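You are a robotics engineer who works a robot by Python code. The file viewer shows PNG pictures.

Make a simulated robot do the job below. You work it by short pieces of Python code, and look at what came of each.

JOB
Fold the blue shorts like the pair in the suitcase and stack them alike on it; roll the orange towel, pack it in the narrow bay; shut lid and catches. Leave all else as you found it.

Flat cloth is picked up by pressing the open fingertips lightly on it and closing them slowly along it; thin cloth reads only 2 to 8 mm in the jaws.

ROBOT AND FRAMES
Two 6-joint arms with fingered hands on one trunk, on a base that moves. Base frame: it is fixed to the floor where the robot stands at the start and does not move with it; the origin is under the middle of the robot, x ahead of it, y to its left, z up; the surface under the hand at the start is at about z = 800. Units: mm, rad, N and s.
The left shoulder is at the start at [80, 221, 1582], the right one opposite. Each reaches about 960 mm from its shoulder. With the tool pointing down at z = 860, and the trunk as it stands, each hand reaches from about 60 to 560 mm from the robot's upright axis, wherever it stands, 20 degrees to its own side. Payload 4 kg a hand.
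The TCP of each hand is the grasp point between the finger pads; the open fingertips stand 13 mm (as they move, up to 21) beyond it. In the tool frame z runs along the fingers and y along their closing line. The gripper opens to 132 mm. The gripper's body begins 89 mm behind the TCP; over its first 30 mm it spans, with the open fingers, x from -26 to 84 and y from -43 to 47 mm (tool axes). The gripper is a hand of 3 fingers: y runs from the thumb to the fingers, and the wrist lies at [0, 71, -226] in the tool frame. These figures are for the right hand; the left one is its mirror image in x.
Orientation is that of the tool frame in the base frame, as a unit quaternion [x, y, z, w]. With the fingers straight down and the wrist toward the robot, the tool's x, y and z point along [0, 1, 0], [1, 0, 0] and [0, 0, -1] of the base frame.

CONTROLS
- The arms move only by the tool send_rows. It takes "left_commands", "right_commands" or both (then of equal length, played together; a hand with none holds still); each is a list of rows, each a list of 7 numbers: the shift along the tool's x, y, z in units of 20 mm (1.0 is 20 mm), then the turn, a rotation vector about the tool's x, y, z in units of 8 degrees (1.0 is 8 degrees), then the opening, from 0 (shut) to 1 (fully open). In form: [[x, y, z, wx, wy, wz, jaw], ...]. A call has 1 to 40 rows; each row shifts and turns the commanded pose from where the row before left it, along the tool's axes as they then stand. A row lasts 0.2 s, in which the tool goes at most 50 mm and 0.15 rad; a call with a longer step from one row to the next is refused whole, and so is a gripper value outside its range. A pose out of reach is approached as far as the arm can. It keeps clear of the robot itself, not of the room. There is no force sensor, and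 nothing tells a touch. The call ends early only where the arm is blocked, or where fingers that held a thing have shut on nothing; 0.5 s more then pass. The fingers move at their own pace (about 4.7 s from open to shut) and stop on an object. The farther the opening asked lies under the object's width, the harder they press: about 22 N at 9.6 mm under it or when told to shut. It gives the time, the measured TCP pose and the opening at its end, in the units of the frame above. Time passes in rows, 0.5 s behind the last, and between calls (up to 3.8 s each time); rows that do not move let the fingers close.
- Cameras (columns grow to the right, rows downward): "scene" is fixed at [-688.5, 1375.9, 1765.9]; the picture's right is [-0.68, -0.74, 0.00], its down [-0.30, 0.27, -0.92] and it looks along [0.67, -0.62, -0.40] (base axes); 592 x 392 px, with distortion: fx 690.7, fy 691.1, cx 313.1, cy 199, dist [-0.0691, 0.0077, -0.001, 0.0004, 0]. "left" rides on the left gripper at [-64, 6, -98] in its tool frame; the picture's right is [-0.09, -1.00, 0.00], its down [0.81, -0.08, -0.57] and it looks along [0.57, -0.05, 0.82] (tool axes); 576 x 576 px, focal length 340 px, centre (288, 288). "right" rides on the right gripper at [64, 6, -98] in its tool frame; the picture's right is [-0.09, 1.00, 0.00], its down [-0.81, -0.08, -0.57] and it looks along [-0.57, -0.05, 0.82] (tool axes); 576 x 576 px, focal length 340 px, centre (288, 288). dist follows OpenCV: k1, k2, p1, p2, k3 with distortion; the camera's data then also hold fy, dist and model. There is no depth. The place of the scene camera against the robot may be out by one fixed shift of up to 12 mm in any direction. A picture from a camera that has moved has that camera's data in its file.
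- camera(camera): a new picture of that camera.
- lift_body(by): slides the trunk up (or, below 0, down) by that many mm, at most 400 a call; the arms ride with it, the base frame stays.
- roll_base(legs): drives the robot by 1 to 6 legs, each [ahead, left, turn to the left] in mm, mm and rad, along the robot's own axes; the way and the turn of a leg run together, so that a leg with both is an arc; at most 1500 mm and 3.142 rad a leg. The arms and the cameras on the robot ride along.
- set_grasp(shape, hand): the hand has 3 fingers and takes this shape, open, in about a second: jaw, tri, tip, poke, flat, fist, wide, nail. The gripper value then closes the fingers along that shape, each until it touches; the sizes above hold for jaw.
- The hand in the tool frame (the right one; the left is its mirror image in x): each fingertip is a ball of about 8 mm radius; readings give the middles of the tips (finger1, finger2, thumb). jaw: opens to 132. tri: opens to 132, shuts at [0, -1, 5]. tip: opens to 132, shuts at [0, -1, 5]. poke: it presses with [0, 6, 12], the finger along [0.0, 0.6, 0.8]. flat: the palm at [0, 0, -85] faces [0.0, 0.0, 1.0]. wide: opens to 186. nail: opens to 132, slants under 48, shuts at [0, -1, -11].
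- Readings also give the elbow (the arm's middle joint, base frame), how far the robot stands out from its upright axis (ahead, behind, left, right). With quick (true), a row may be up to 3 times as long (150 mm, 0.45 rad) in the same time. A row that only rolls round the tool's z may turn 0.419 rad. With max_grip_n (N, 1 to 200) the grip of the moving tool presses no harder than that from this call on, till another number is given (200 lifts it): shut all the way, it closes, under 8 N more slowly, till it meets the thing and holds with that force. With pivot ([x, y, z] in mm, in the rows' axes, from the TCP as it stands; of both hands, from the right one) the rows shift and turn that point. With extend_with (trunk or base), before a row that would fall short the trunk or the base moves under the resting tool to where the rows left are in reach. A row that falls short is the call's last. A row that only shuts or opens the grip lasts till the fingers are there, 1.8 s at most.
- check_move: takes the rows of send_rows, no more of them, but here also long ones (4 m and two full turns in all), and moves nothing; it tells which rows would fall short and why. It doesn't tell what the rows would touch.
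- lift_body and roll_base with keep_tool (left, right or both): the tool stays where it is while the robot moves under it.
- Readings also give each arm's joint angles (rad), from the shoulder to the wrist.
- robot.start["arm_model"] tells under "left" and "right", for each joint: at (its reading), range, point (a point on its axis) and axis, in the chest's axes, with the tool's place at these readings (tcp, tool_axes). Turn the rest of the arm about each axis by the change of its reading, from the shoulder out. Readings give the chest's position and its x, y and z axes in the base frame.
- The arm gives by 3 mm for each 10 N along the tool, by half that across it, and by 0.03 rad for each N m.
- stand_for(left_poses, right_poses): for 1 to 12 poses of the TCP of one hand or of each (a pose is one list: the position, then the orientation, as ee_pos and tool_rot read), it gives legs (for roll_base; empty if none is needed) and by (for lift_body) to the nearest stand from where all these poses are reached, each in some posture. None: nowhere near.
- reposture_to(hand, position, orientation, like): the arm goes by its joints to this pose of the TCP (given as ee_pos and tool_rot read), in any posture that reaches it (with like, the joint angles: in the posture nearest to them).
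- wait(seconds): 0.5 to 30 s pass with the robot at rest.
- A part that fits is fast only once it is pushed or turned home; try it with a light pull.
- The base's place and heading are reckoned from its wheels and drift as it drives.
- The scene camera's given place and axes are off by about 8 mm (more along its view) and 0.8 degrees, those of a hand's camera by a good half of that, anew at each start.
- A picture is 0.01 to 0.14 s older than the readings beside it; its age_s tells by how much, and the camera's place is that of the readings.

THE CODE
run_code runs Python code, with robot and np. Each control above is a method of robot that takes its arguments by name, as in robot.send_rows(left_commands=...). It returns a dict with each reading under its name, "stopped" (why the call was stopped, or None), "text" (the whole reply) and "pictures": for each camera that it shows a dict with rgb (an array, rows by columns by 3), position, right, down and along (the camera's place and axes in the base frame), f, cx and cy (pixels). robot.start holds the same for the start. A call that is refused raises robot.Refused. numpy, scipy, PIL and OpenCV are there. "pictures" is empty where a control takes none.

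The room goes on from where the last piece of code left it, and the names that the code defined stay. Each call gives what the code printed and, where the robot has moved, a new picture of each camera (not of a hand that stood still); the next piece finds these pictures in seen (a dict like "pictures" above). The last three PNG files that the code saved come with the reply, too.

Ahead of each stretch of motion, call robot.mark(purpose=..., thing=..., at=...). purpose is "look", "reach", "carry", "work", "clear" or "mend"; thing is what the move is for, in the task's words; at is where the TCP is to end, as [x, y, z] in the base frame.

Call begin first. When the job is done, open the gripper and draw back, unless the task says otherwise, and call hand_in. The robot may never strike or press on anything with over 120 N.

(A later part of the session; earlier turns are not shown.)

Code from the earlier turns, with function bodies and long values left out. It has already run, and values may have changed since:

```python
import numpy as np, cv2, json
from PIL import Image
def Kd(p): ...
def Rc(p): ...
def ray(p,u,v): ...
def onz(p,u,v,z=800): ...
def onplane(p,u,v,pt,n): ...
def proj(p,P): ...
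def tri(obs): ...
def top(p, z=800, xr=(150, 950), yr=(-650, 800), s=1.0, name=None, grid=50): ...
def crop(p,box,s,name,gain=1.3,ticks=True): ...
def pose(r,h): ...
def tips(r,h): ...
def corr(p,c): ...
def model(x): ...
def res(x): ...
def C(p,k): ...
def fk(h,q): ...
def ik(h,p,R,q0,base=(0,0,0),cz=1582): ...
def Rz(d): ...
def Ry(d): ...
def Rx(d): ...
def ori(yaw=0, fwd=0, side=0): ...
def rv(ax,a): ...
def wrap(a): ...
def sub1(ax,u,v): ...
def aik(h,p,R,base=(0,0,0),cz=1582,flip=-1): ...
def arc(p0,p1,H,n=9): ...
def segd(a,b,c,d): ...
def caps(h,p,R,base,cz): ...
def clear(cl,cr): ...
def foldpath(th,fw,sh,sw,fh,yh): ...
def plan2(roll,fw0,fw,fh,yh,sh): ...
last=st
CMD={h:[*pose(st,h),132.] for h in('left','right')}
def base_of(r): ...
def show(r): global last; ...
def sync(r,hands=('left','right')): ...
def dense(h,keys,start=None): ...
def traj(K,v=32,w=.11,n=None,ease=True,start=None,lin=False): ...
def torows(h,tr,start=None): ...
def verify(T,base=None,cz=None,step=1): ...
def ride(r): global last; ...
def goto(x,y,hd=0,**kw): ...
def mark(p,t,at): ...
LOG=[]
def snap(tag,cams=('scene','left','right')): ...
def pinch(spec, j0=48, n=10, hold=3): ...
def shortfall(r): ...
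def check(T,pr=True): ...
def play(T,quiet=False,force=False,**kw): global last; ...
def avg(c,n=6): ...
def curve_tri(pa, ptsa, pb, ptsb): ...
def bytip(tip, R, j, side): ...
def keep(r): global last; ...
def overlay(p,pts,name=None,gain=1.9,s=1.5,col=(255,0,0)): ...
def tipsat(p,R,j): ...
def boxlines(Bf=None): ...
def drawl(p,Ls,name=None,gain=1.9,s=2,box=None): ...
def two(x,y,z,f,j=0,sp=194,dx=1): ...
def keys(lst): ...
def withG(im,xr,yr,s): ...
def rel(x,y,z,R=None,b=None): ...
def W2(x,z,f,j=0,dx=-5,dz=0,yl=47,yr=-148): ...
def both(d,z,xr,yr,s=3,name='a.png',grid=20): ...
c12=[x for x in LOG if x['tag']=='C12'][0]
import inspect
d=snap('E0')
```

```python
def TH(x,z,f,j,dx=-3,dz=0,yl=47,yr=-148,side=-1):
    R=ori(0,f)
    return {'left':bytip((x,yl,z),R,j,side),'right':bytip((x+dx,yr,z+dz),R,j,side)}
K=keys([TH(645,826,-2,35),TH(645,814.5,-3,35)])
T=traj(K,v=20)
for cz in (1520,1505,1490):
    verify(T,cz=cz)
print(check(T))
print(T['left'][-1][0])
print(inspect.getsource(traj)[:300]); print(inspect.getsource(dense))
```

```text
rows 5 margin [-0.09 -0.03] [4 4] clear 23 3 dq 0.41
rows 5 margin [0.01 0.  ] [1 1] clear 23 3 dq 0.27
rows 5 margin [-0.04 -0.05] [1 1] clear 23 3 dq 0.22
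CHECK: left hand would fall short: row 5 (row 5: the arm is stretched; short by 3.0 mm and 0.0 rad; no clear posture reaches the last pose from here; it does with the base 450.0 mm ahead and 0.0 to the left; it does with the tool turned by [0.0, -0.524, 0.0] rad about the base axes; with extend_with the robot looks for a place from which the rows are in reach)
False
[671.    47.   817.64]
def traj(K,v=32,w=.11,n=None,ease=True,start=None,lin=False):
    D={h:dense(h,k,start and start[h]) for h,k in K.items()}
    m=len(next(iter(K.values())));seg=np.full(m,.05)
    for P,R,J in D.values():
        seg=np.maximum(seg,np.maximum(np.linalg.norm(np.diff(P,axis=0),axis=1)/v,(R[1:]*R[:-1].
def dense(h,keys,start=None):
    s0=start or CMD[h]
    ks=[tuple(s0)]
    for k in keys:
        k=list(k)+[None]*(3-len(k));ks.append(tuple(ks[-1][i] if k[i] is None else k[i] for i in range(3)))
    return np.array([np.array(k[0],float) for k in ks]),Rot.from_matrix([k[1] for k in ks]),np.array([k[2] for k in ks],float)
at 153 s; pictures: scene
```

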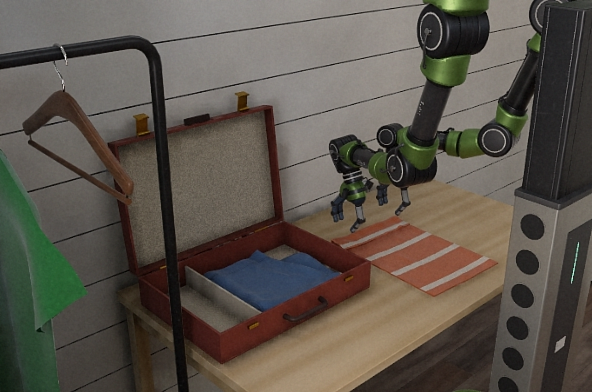

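```python
print(base_of(last), pose(last,'left')[0], pose(last,'right')[0])
for f in (0,-2):
    K=keys([TH(645,826,f+4,35),TH(645,814.5,f,35)])
    T=traj(K,v=20)
    for cz in (1510,1503,1496):
        print(f,cz,end=' ');verify(T,cz=cz)
```

```text
((143.2, -59.2, 0.017), 1520.5) [658.6  47.2 866.4] [ 653.7 -148.5  866.9]
0 1510 rows 4 margin [0.04 0.04] [0 0] clear 23 2 dq 0.24
0 1503 rows 4 margin [0.02 0.02] [0 0] clear 23 2 dq 0.22
0 1496 rows 4 margin [-0.   -0.01] [0 0] clear 23 2 dq 0.21
-2 1510 rows 5 margin [0.02 0.03] [4 0] clear 23 3 dq 0.23
-2 1503 rows 5 margin [0.02 0.01] [0 0] clear 23 3 dq 0.21
-2 1496 rows 5 margin [-0.01 -0.01] [0 0] clear 23 3 dq 0.2
at 153 s; pictures: none, as the robot has not moved
```

```python
mark('reach','orange towel',(671,47,817))
ride(robot.lift_body(by=-13))
K=keys([TH(645,826,3,35),TH(645,814.5,-2,35)])
T=traj(K,v=20)
play(T,quiet=True)
mark('work','orange towel',(662,47,817))
K=keys([TH(645.5,814.5,-2,24),TH(647.5,814.5,1,14),TH(649,814.5,4,6)])
T=traj(K,n=8,ease=False,lin=True)
for h in T: T[h]+=[(T[h][-1][0],T[h][-1][1],0)]*3
play(T)
d=snap('E1')
Image.fromarray(np.hstack([crop(d['left'],(150,130,450,400),2,None,1.6),crop(d['right'],(126,130,426,400),2,None,1.6)])).save('h.png')
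crop(d['scene'],(310,170,470,290),6,'s.png')
```

```text
t 154.2 stop None base [143.3, -59.2, 0.017] cz 1507.4
  left [659.3  47.2 854. ] err [-0.8  0.2  1.1] rot [ 0.  -0.1 -0.2] open 46.5 q [-0.269, 0.234, 0.0, 1.272, 0.115, -1.941, 0.267]
  right [ 654.3 -148.5  853.7] err [-0.8 -0.5  0.8] rot [ 0.1 -0.2  0.1] open 46.2 q [-0.274, 0.209, 0.0, 1.304, 0.133, -1.943, 0.309]
t 158.7 stop None base [143.3, -59.2, 0.017] cz 1507.4
  left [659.8  46.8 821.4] err [-0.2 -0.2  1.6] rot [ 0.   0.1 -0.1] open 3.0 q [-0.25, 0.407, 0.0, 0.902, 0.143, -1.92, 0.237]
  right [ 656.4 -148.6  820.9] err [-0.6 -0.6  1.1] rot [0.1 0.2 0.1] open 4.8 q [-0.248, 0.384, 0.0, 0.937, 0.166, -1.929, 0.271]
at 159 s; pictures: scene, right, left, h.png, s.png
```

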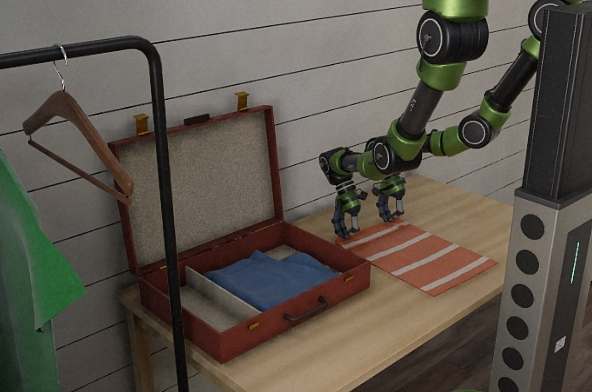

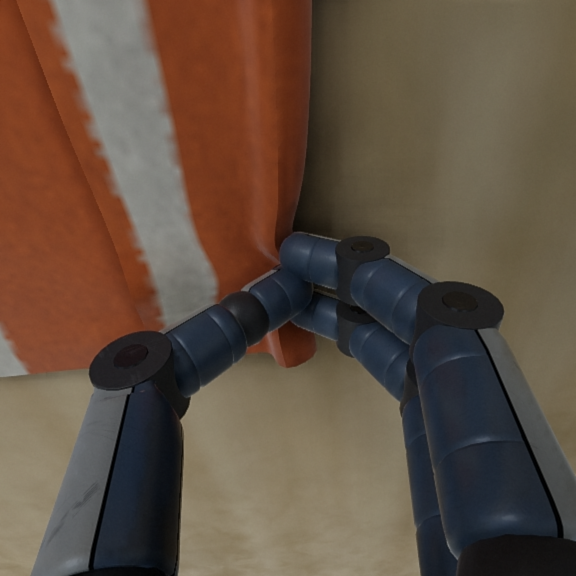

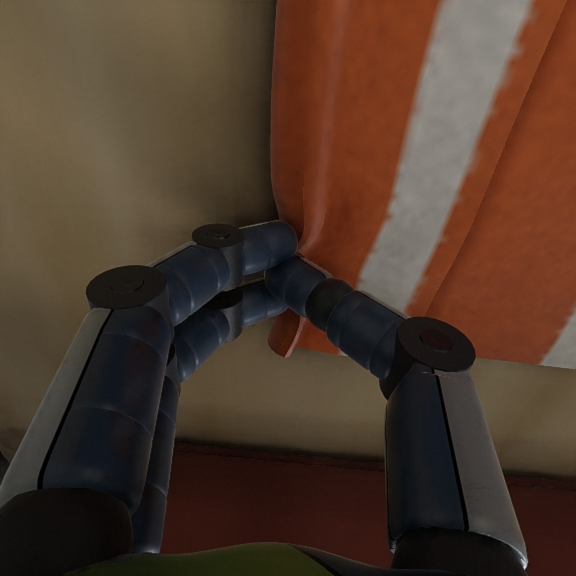

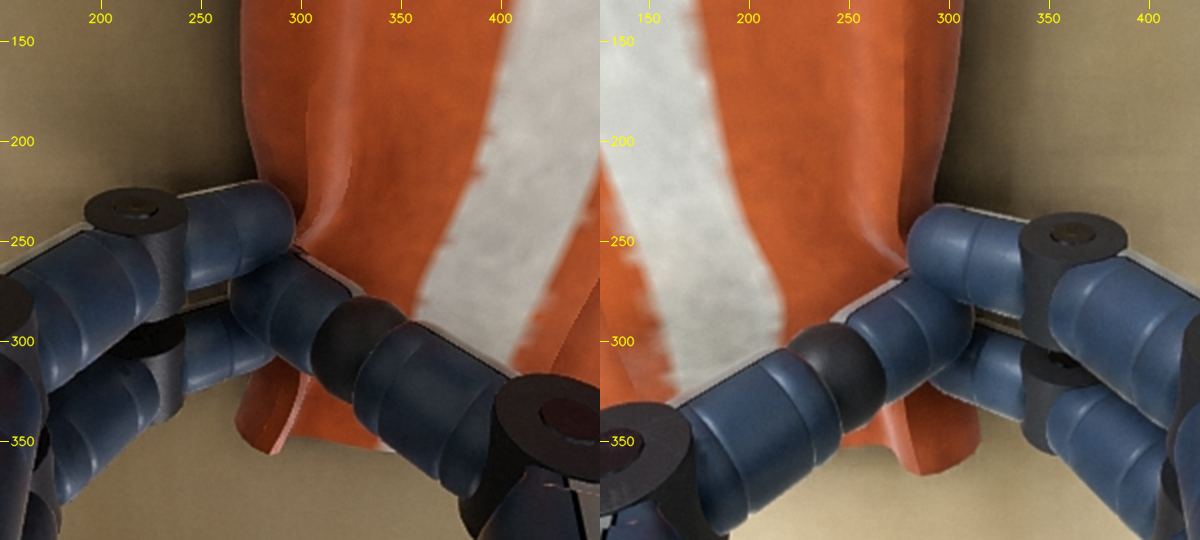

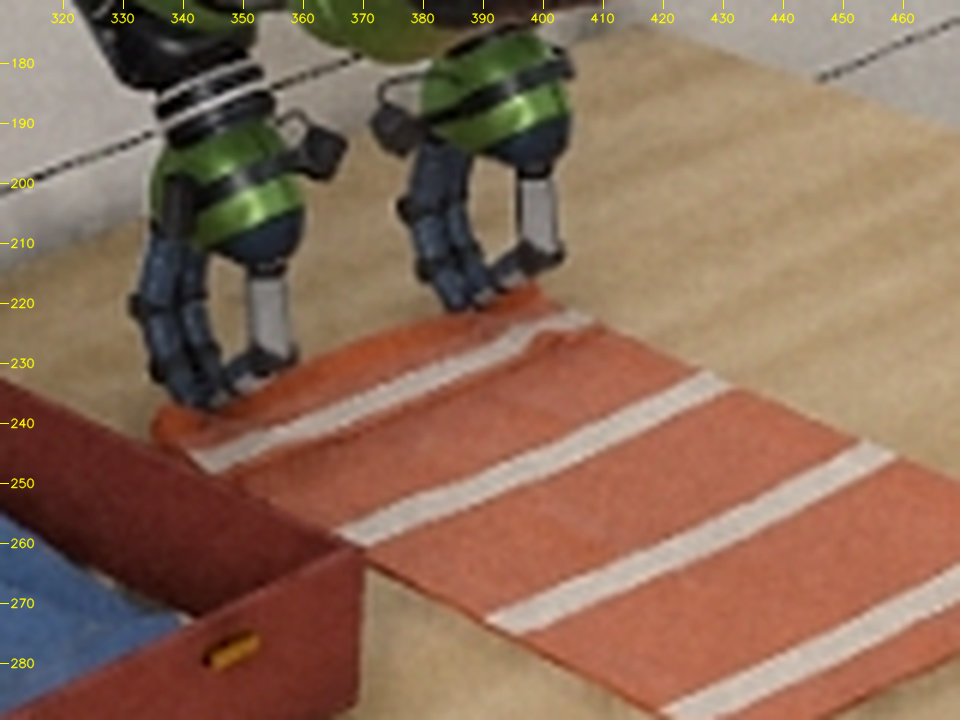

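```python
mark('work','orange towel',(630,47,852))
K=keys([W2(655,837,12,dx=-3),W2(632,851,34,dx=-3)])
T=traj(K,v=14,w=.09)
verify(T);play(T)
d=snap('E2')
Image.fromarray(np.hstack([crop(d['left'],(100,60,500,460),2,None,1.6),crop(d['right'],(76,60,476,460),2,None,1.6)])).save('h.png')
crop(d['scene'],(310,170,470,290),6,'s.png');
```

```text
rows 8 margin [0.09 0.08] [1 1] clear 23 1 dq 0.15
t 160.9 stop None base [143.3, -59.2, 0.017] cz 1507.4
  left [631.8  47.1 852.1] err [-0.2  0.1  1.1] rot [-0.3 -0.1 -0.1] open 0.9 q [-0.34, -0.052, 0.0, 1.583, 0.037, -1.625, 0.321]
  right [ 628.6 -148.3  852.2] err [-0.4 -0.3  1.2] rot [-0.2 -0.2 -0. ] open 3.3 q [-0.363, -0.063, 0.0, 1.593, 0.035, -1.625, 0.379]
at 161 s; pictures: scene, right, left, h.png, s.png
```

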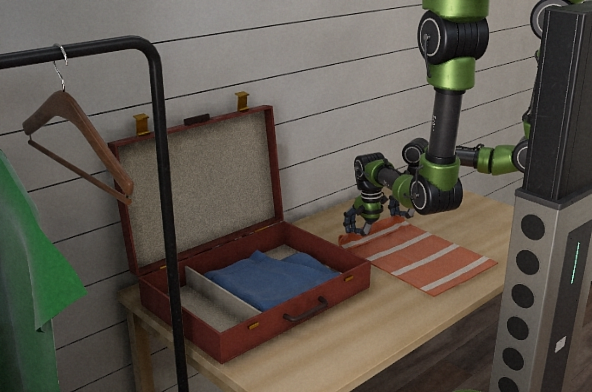

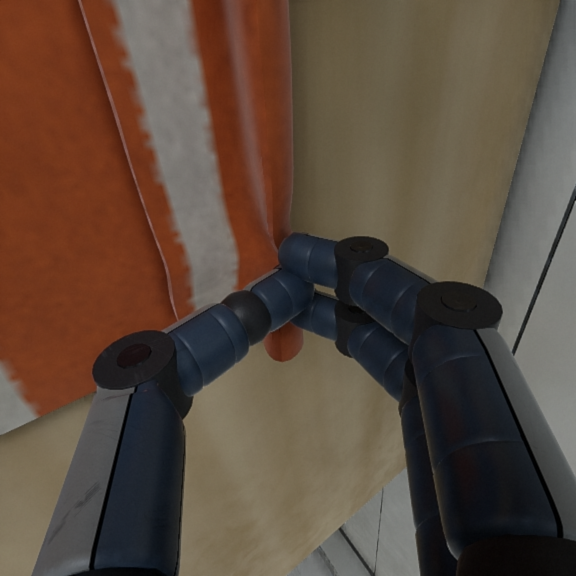

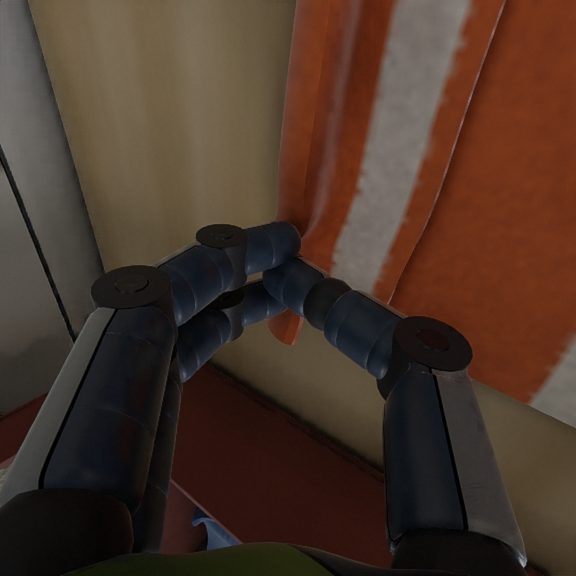

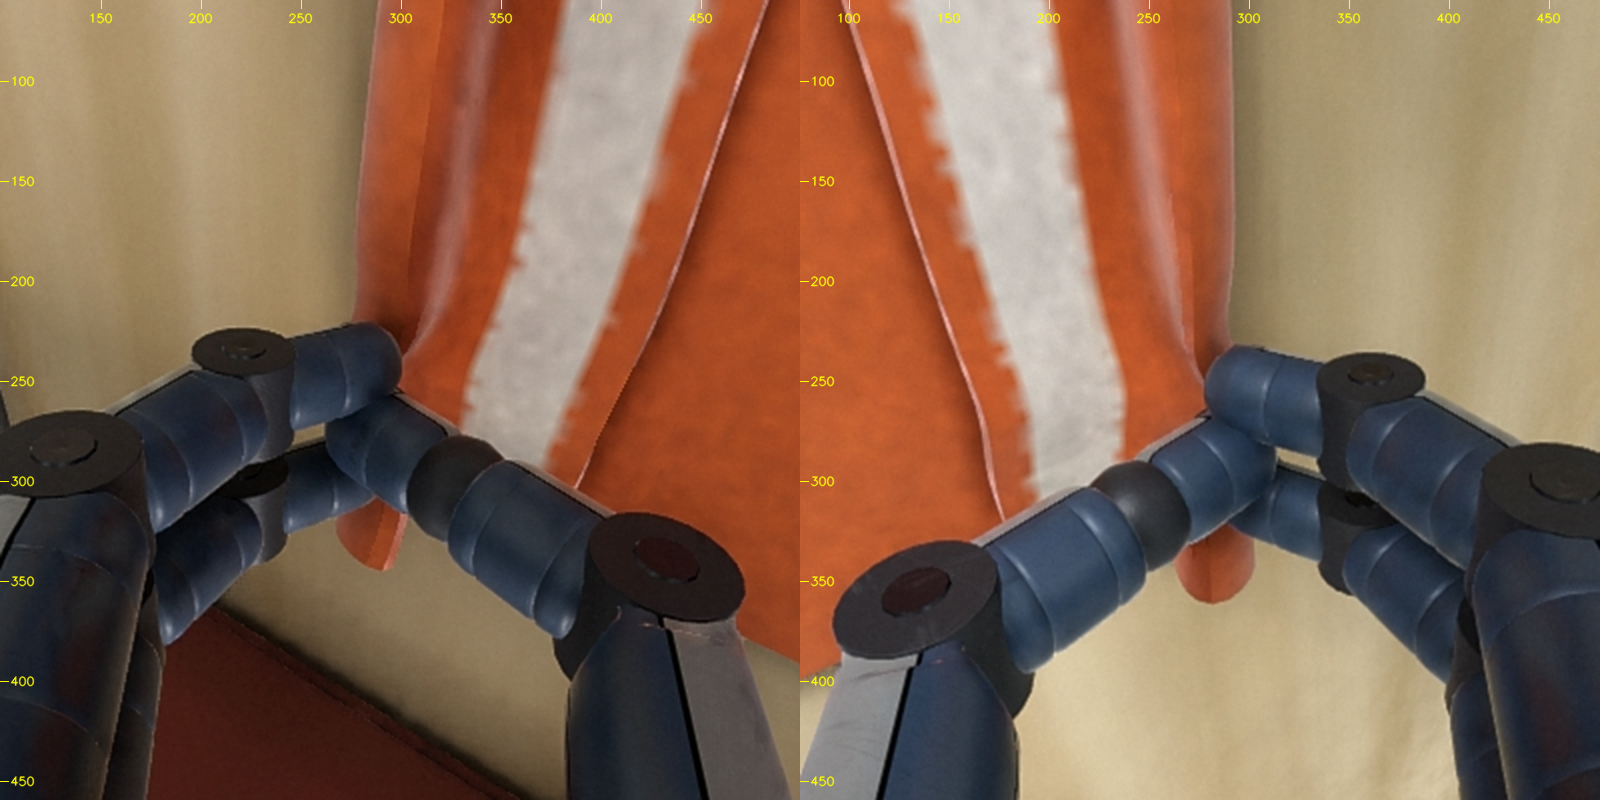

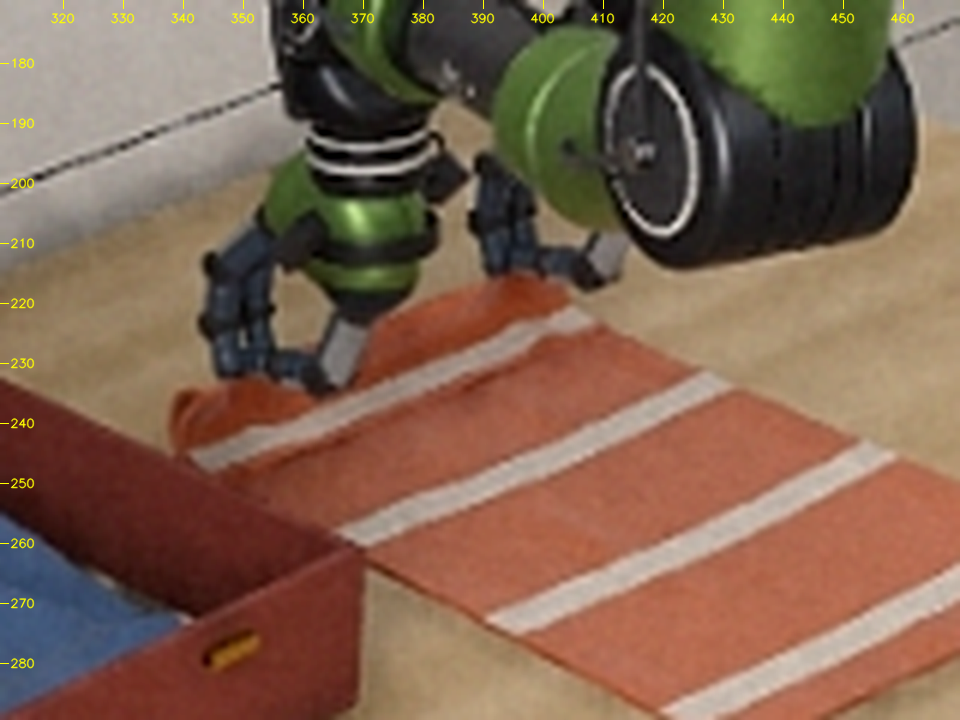

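```python
mark('work','orange towel',(585,47,831))
K=keys([W2(606,847,48,dx=-3),W2(585,831,58,dx=-3)])
T=traj(K,v=14,w=.09)
verify(T);play(T,quiet=True)
d=snap('E3')
th=tipsat(*CMD['left'][:2],2)[2];print(th)
mark('clear','orange towel',(600,47,872))
K=keys([TH(th[0],th[2],58,16)])
T=traj(K,n=3,ease=False,lin=True)
play(T,quiet=True)
K=keys([TH(th[0]-16,th[2]+1,56,30),TH(th[0]-20,th[2]+22,42,45),TH(572,862,22,60)])
T=traj(K,v=14,w=.1)
verify(T);play(T)
d2=snap('E4')
Image.fromarray(np.hstack([crop(d['left'],(100,60,500,460),2,None,1.6),crop(d['right'],(76,60,476,460),2,None,1.6)])).save('h.png')
d=d2
both(d,815,(520,700),(-230,130),s=3,name='a.png')
crop(d['scene'],(310,170,470,290),6,'s.png');
```

```text
rows 7 margin [0.42 0.42] [0 0] clear 23 1 dq 0.12
[583.26  47.   820.29]
rows 9 margin [0.07 0.07] [8 8] clear 23 1 dq 0.15
t 166.5 stop None base [143.2, -59.2, 0.017] cz 1507.4
  left [604.7  47.5 881.7] err [-1.1  0.5  1.2] rot [-0.2 -0.2 -0. ] open 58.8 q [-0.323, -0.009, 0.0, 1.649, 0.101, -1.932, 0.325]
  right [ 601.6 -148.6  881.9] err [-1.2 -0.6  1.4] rot [ 0.1 -0.1  0. ] open 59.4 q [-0.339, -0.019, 0.0, 1.662, 0.115, -1.932, 0.38]
at 166 s; pictures: scene, right, left, h.png, a.png, s.png
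```

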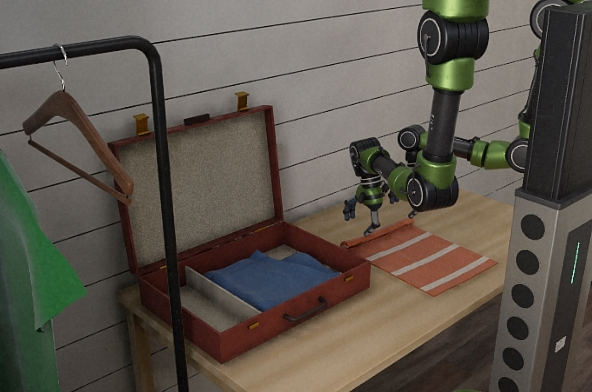

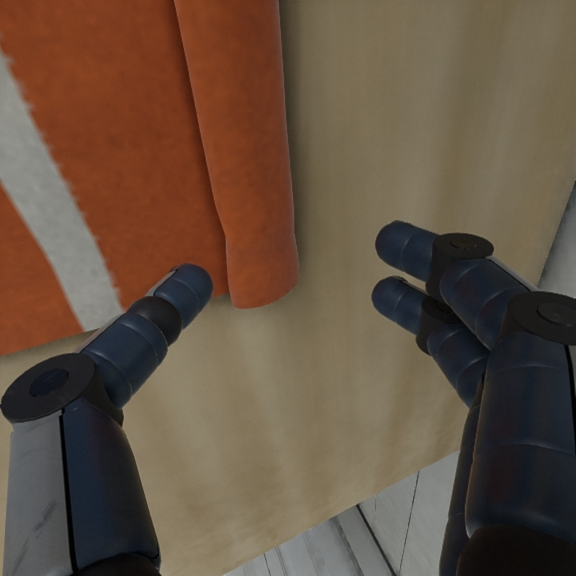

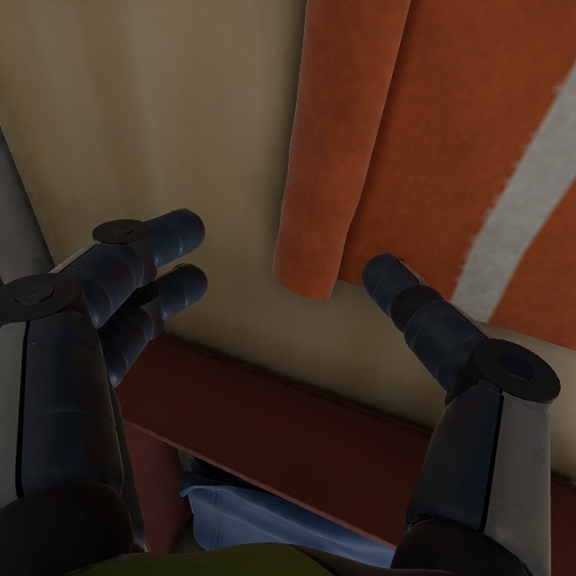

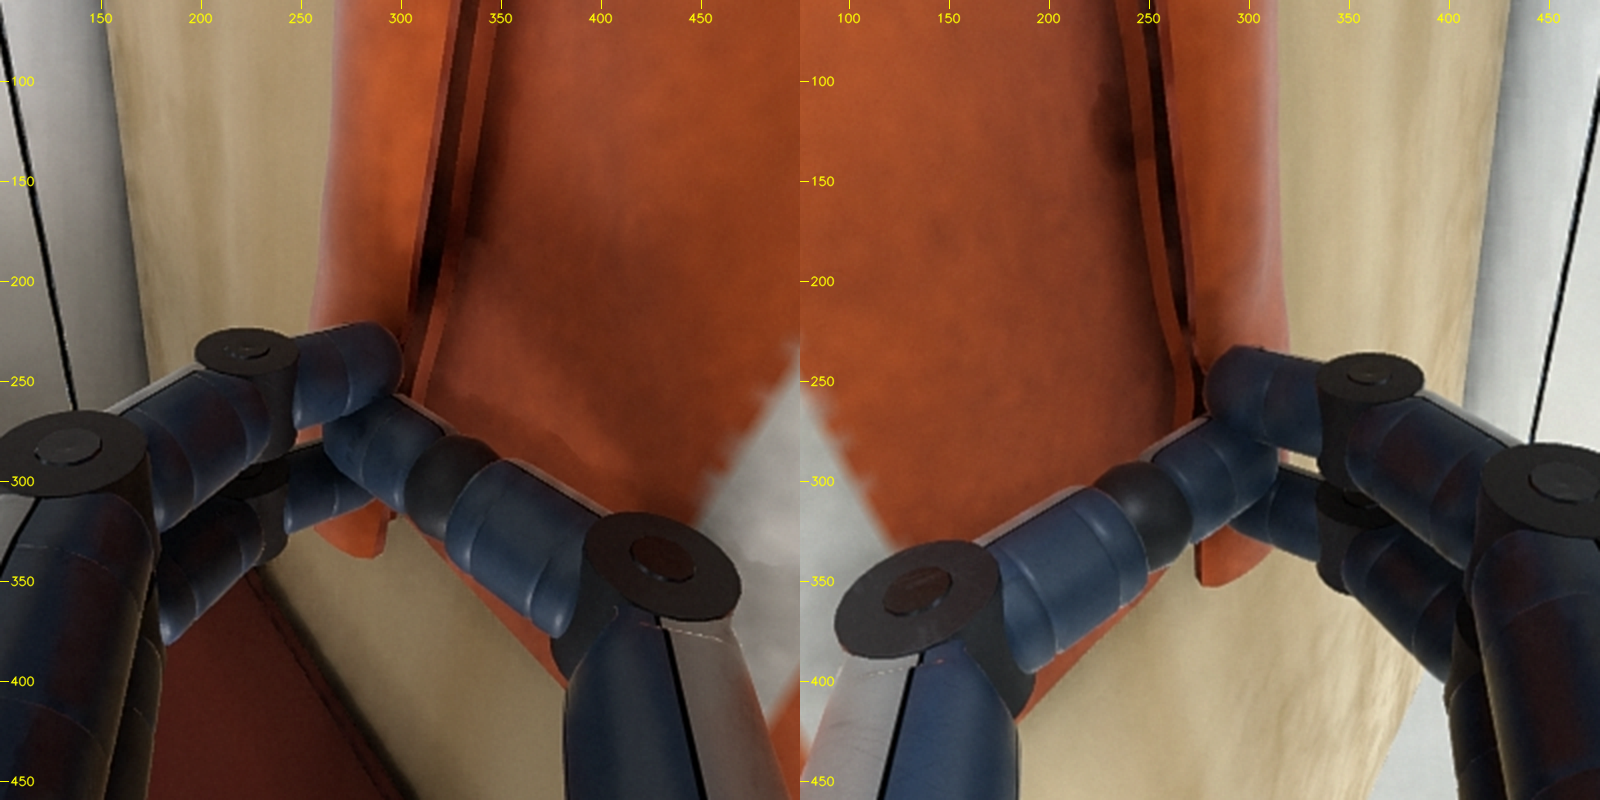

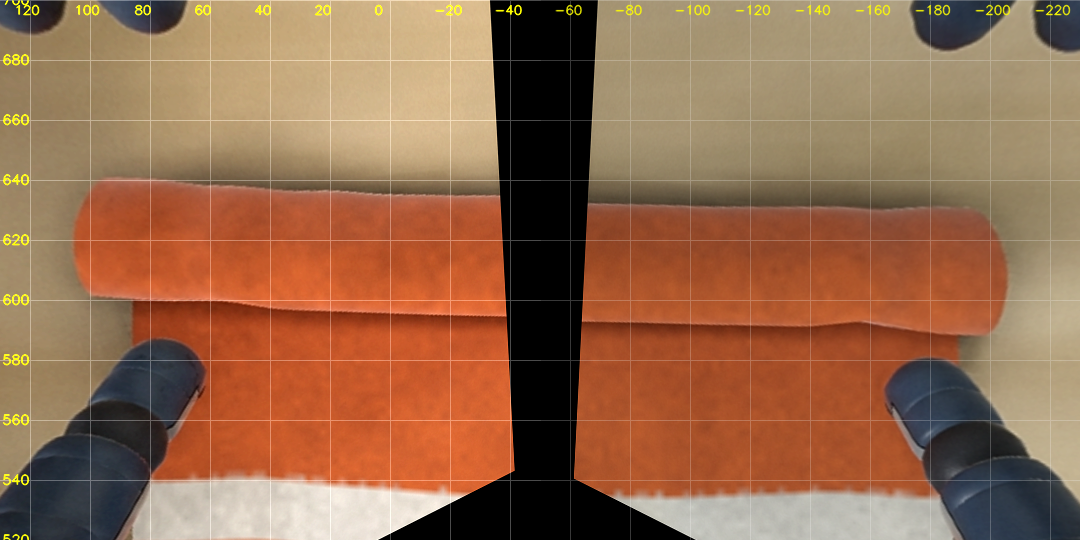

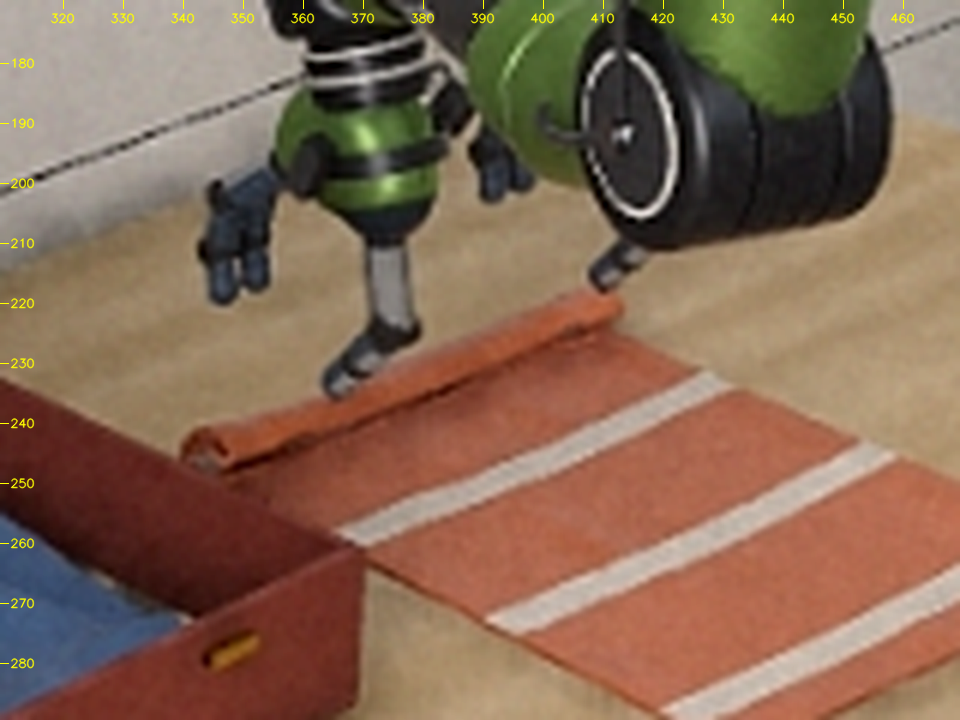

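```python
def side(p,y,xr,zr,s=6,gain=1.6):
    xs=np.arange(xr[0],xr[1],1/s);zs=np.arange(zr[1],zr[0],-1/s);X,Z=np.meshgrid(xs,zs)
    uv=proj(p,np.c_[X.ravel(),np.full(X.size,y),Z.ravel()])
    im=cv2.remap(p['rgb'],uv[:,0].reshape(X.shape).astype(np.float32),uv[:,1].reshape(X.shape).astype(np.float32),cv2.INTER_CUBIC)
    im=np.clip(im.astype(float)*gain,0,255).astype(np.uint8);ov=im.copy()
    for x in range(int(np.ceil(xr[0]/10)*10),xr[1],10):
        c=int((x-xr[0])*s);cv2.line(ov,(c,0),(c,im.shape[0]),(255,255,255),1)
    for z in range(int(np.ceil(zr[0]/10)*10),zr[1],10):
        r=int((zr[1]-z)*s);cv2.line(ov,(0,r),(im.shape[1],r),(255,255,255),1)
    im=cv2.addWeighted(im,.8,ov,.2,0)
    for x in range(int(np.ceil(xr[0]/20)*20),xr[1],20): cv2.putText(im,str(x),(int((x-xr[0])*s)-14,12),cv2.FONT_HERSHEY_SIMPLEX,.42,(255,255,0),1,cv2.LINE_AA)
    for z in range(int(np.ceil(zr[0]/10)*10),zr[1],10): cv2.putText(im,str(z),(2,int((zr[1]-z)*s)+4),cv2.FONT_HERSHEY_SIMPLEX,.42,(255,255,0),1,cv2.LINE_AA)
    return im
def prof(d,xc,yl,yr,name='p.png',w=60,zt=870):
    Image.fromarray(np.hstack([side(C(d['left'],'left'),yl,(xc-w,xc+w),(785,zt)),side(C(d['right'],'right'),yr,(xc-w,xc+w),(785,zt))])).save(name)
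both(d,803.7,(520,700),(-230,130),s=3,name='a.png')
prof(d,610,92,-195)
crop(avg('scene'),(330,225,370,260),24,'s.png');
```

```text
at 166 s; pictures: a.png, p.png, s.png
```

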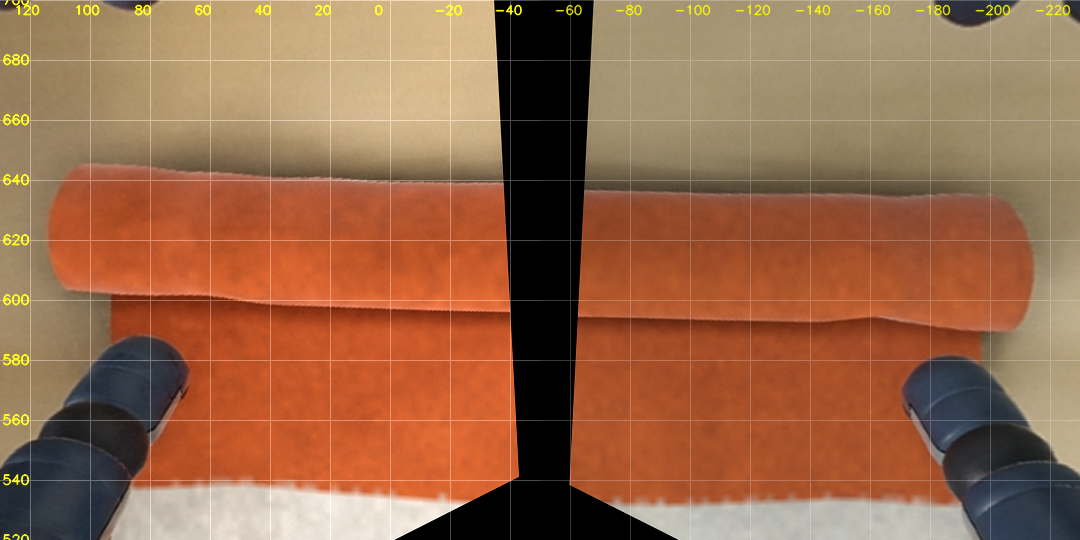

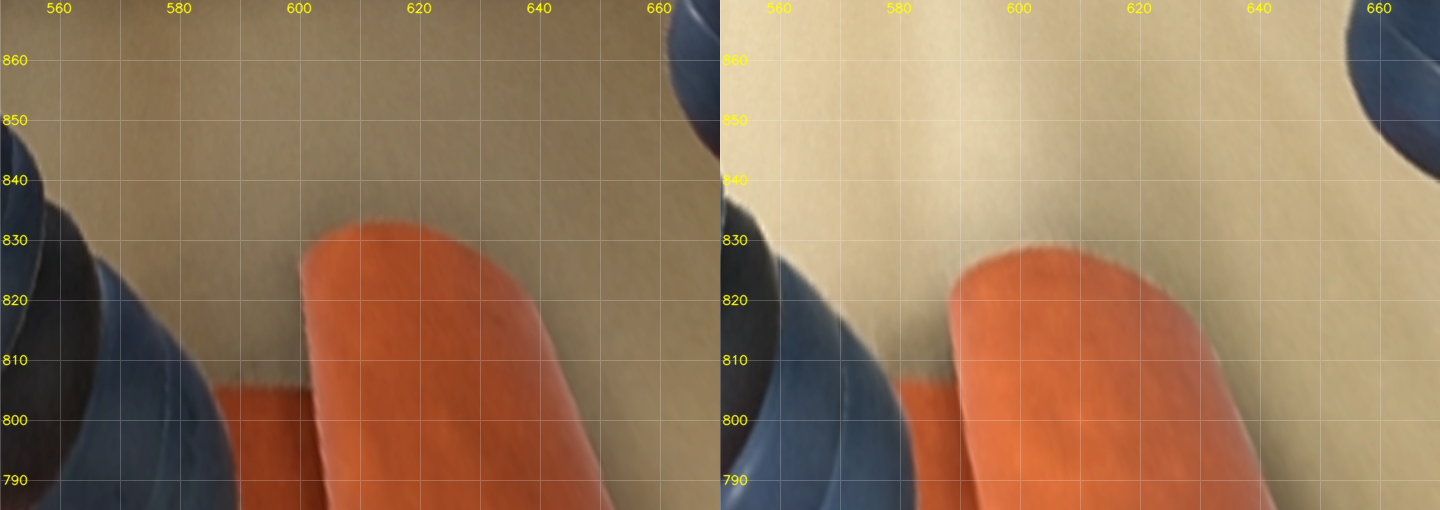

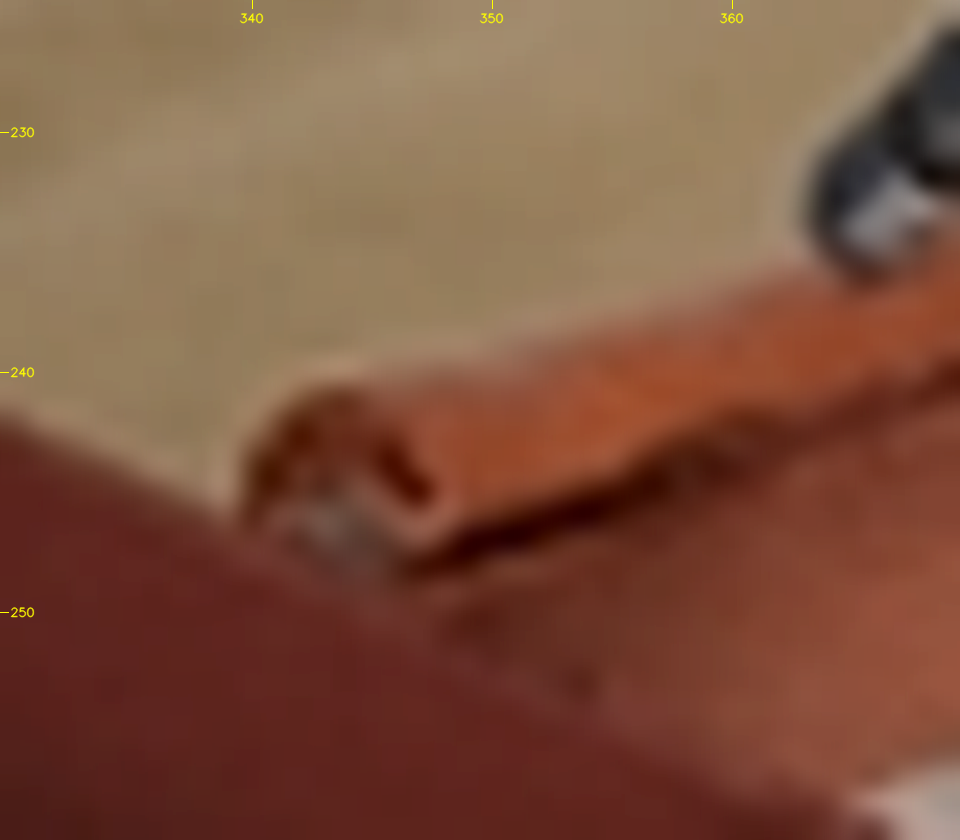

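```python
def TF(t,fg,dx=-6,dz=0,yl=47,yr=-148,j=None):
    # pose from the middles of the thumb's ball (x,z) and the fingers' balls (x,z)
    v=np.array(fg,float)-t;f=np.degrees(np.arctan2(v[1],v[0]));jj=np.linalg.norm(v)-16.6
    k=TH(t[0],t[1],f,jj,dx=dx,dz=dz,yl=yl,yr=yr)
    if j is not None: k={h:(p,R,j) for h,(p,R,_) in k.items()}
    return k
mark('reach','orange towel',(620,47,822))
K=keys([TF((594,842),(648,848)),TF((594.5,828),(648,828)),TF((596,817),(647,816))])
T=traj(K,v=16,w=.1);verify(T);play(T,quiet=True)
d0=snap('E5')
mark('work','orange towel',(604,47,827))
K=keys([TF((598,816.5),(641,818)),TF((600,816),(631,826)),TF((598,815),(615,833))])
T=traj(K,n=10,ease=False);verify(T);play(T)
d=snap('E6')
Image.fromarray(np.vstack([np.hstack([crop(q['left'],(100,100,500,400),2,None,1.6),crop(q['right'],(76,100,476,400),2,None,1.6)]) for q in (d0,d)])).save('h.png')
crop(avg('scene'),(320,200,430,270),9,'s.png');
```

```text
rows 7 margin [-0.04 -0.05] [4 4] clear 23 0 dq 0.15
CHECK: left hand would fall short: row 4, 5 (row 4: joint 5 at its end (1 is at the shoulder); short by 7.0 mm and 0.07 rad; another posture of the arm reaches the last pose; with extend_with the robot looks for a place from which the rows are in reach) | right hand would fall short: row 4, 5 (row 4: joint 5 at its end (1 is at the shoulder); short by 7.0 mm and 0.07 rad; the last pose is in reach with the trunk moved by 50
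Traceback (most recent call last):
  File "code95", line 9, in <module>
    T=traj(K,v=16,w=.1);verify(T);play(T,quiet=True)
                                  ~~~~^^^^^^^^^^^^^^
  File "code26", line 14, in play
    if not force and not check(Ti): raise RuntimeError('not played')
                                    ^^^^^^^^^^^^^^^^^^^^^^^^^^^^^^^^
RuntimeError: not played
at 166 s; pictures: scene
```

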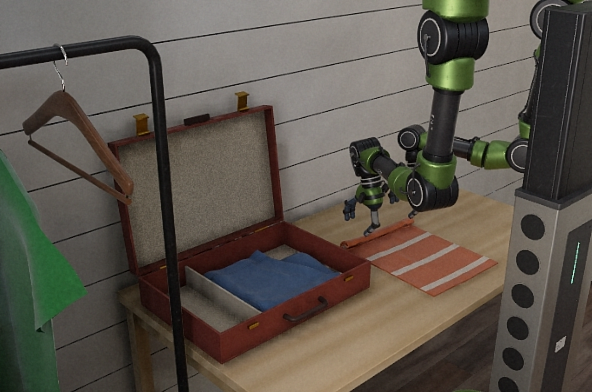

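```python
b=base_of(last)[0]
for x in (620,570,520,470,420):
    print(x,[ (cz,[round(min(aik('left',(x,47,z),ori(0,f),b,cz)[1],aik('right',(x-6,-148,z),ori(0,f),b,cz)[1]),2) for z,f in((833,0),(822,-1),(822,-6))]) for cz in (1530,1545,1560,1580)])
```

```text
620 [(1530, [np.float64(0.03), np.float64(0.07), np.float64(0.07)]), (1545, [np.float64(0.09), np.float64(0.14), np.float64(0.02)]), (1560, [np.float64(0.16), np.float64(0.1), np.float64(-0.08)]), (1580, [np.float64(0.07), np.float64(-0.05), np.float64(-0.23)])]
570 [(1530, [np.float64(-0.02), np.float64(0.01), np.float64(-0.03)]), (1545, [np.float64(0.03), np.float64(0.06), np.float64(0.03)]), (1560, [np.float64(0.08), np.float64(0.11), np.float64(0.09)]), (1580, [np.float64(0.16), np.float64(0.2), np.float64(0.1)])]
520 [(1530, [np.float64(-0.05), np.float64(-0.03), np.float64(-0.08)]), (1545, [np.float64(-0.0), np.float64(0.02), np.float64(-0.02)]), (1560, [np.float64(0.04), np.float64(0.07), np.float64(0.03)]), (1580, [np.float64(0.11), np.float64(0.14), np.float64(0.11)])]
470 [(1530, [np.float64(-0.06), np.float64(-0.04), np.float64(-0.09)]), (1545, [np.float64(-0.01), np.float64(0.01), np.float64(-0.05)]), (1560, [np.float64(0.04), np.float64(0.06), np.float64(0.0)]), (1580, [np.float64(0.1), np.float64(0.12), np.float64(0.07)])]
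420 [(1530, [np.float64(-0.04), np.float64(-0.02), np.float64(-0.09)]), (1545, [np.float64(0.01), np.float64(0.02), np.float64(-0.04)]), (1560, [np.float64(0.05), np.float64(0.07), np.float64(0.0)]), (1580, [np.float64(0.11), np.float64(0.13), np.float64(0.07)])]
at 166 s; pictures: none, as the robot has not moved
```

```python
mark('reach','orange towel',(620,47,822))
keep(robot.lift_body(by=45,keep_tool='both'))
K=keys([TF((594,842),(648,847)),TF((594.5,829),(648,828)),TF((596,818),(647,815.5))])
T=traj(K,v=16,w=.1);verify(T);play(T,quiet=True)
d0=snap('E5')
mark('work','orange towel',(604,47,827))
K=keys([TF((598,817),(641,817.5)),TF((600,816),(631,826)),TF((598,815),(615,833))])
T=traj(K,n=10,ease=False);verify(T);play(T)
d=snap('E6')
Image.fromarray(np.vstack([np.hstack([crop(q['left'],(100,100,500,400),2,None,1.6),crop(q['right'],(76,100,476,400),2,None,1.6)]) for q in (d0,d)])).save('h.png')
crop(avg('scene'),(320,200,430,270),9,'s.png');
```

```text
t 167.9 stop None base [143.2, -59.2, 0.017] cz 1551.3
  left [605.7  47.3 880.9] err [-0.1  0.3  0.4] rot [-0.1 -0.3 -0.1] open 58.8 q [-0.323, 0.007, 0.0, 1.501, 0.098, -1.801, 0.312]
  right [ 602.2 -148.5  880.8] err [-0.6 -0.5  0.3] rot [ 0.2 -0.   0. ] open 59.4 q [-0.339, -0.005, 0.0, 1.515, 0.11, -1.801, 0.365]
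rows 7 margin [0.08 0.09] [6 3] clear 23 5 dq 0.2
rows 10 margin [0.19 0.17] [0 0] clear 23 0 dq 0.16
t 172.7 stop None base [143.2, -59.2, 0.017] cz 1551.3
  left [602.1  46.6 827.3] err [-1.1 -0.4  0.2] rot [-0.1  0.4  0. ] open 12.3 q [-0.429, -0.168, 0.0, 1.428, -0.047, -1.161, 0.431]
  right [ 597.4 -148.1  827.7] err [ 0.2 -0.1  0.6] rot [-0.3  0.1  0.1] open 14.7 q [-0.466, -0.18, 0.0, 1.44, -0.065, -1.161, 0.503]
at 173 s; pictures: scene, right, left, h.png, s.png
```

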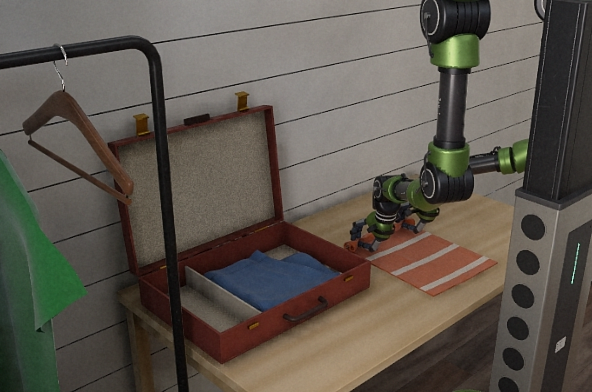

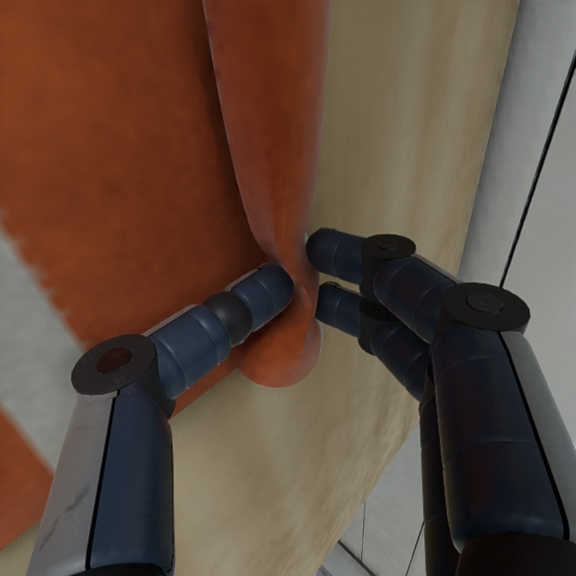

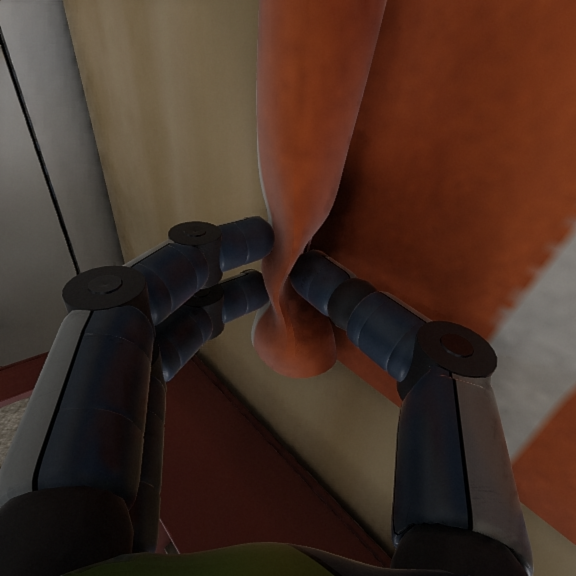

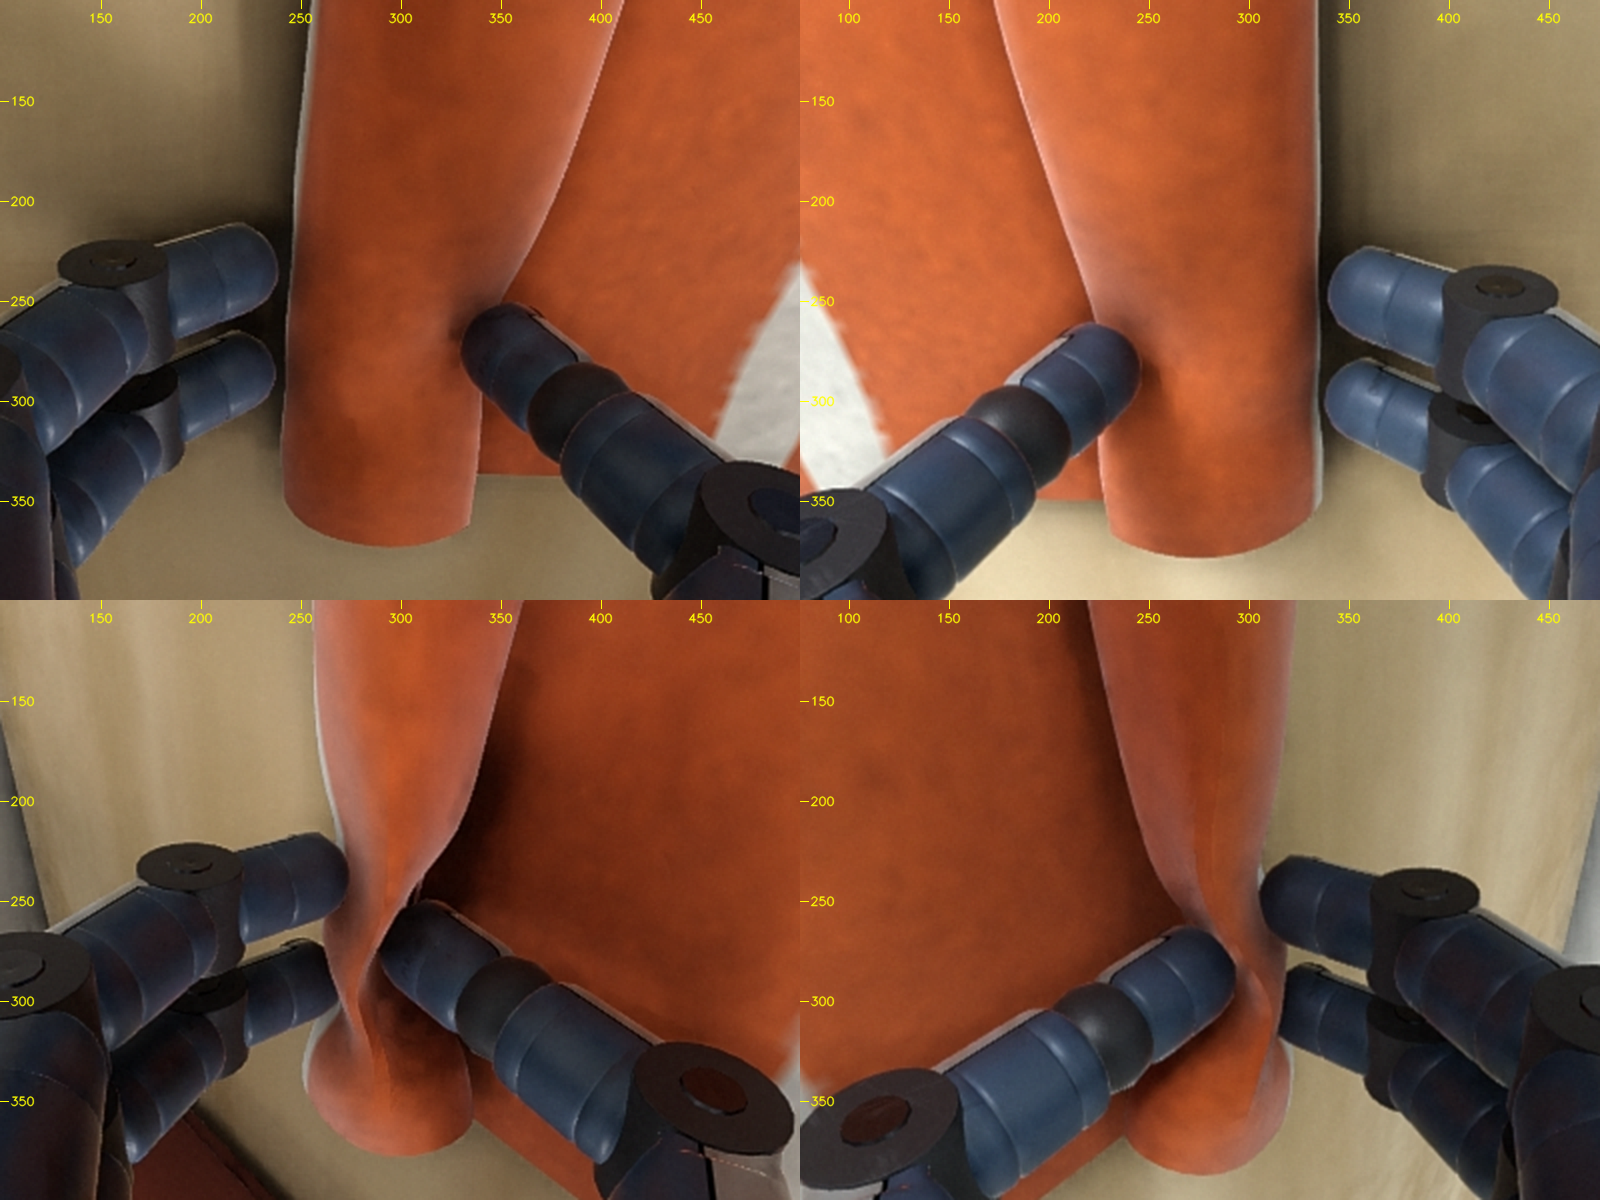

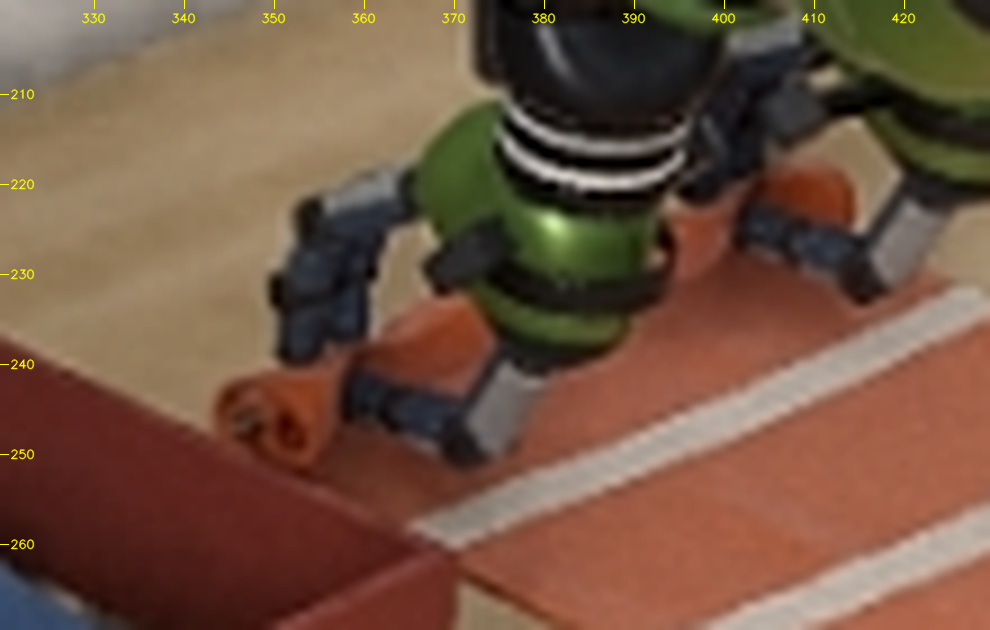

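```python
mark('work','orange towel',(545,47,828))
K=keys([TF((585,815),(606,835)),TF((556,815),(592,835)),TF((522,815),(574,833))])
T=traj(K,n=10,ease=False);verify(T);play(T)
d=snap('E7')
def hh(d,name='h.png',v0=60,v1=440): Image.fromarray(np.hstack([crop(d['left'],(100,v0,500,v1),2,None,1.6),crop(d['right'],(76,v0,476,v1),2,None,1.6)])).save(name)
hh(d)
crop(avg('scene'),(325,205,435,275),9,'s.png');
```

```text
rows 10 margin [0.3  0.31] [9 9] clear 23 1 dq 0.06
t 175.4 stop None base [143.2, -59.2, 0.017] cz 1551.3
  left [545.6  47.  829.3] err [-0.9  0.   1. ] rot [0. 0. 0.] open 37.5 q [-0.368, -0.077, 0.0, 1.438, 0.124, -1.703, 0.346]
  right [ 539.6 -147.7  828.7] err [-0.9  0.3  0.4] rot [-0.3 -0.   0. ] open 36.9 q [-0.396, -0.093, 0.0, 1.452, 0.14, -1.696, 0.408]
at 175 s; pictures: scene, right, left, h.png, s.png
```

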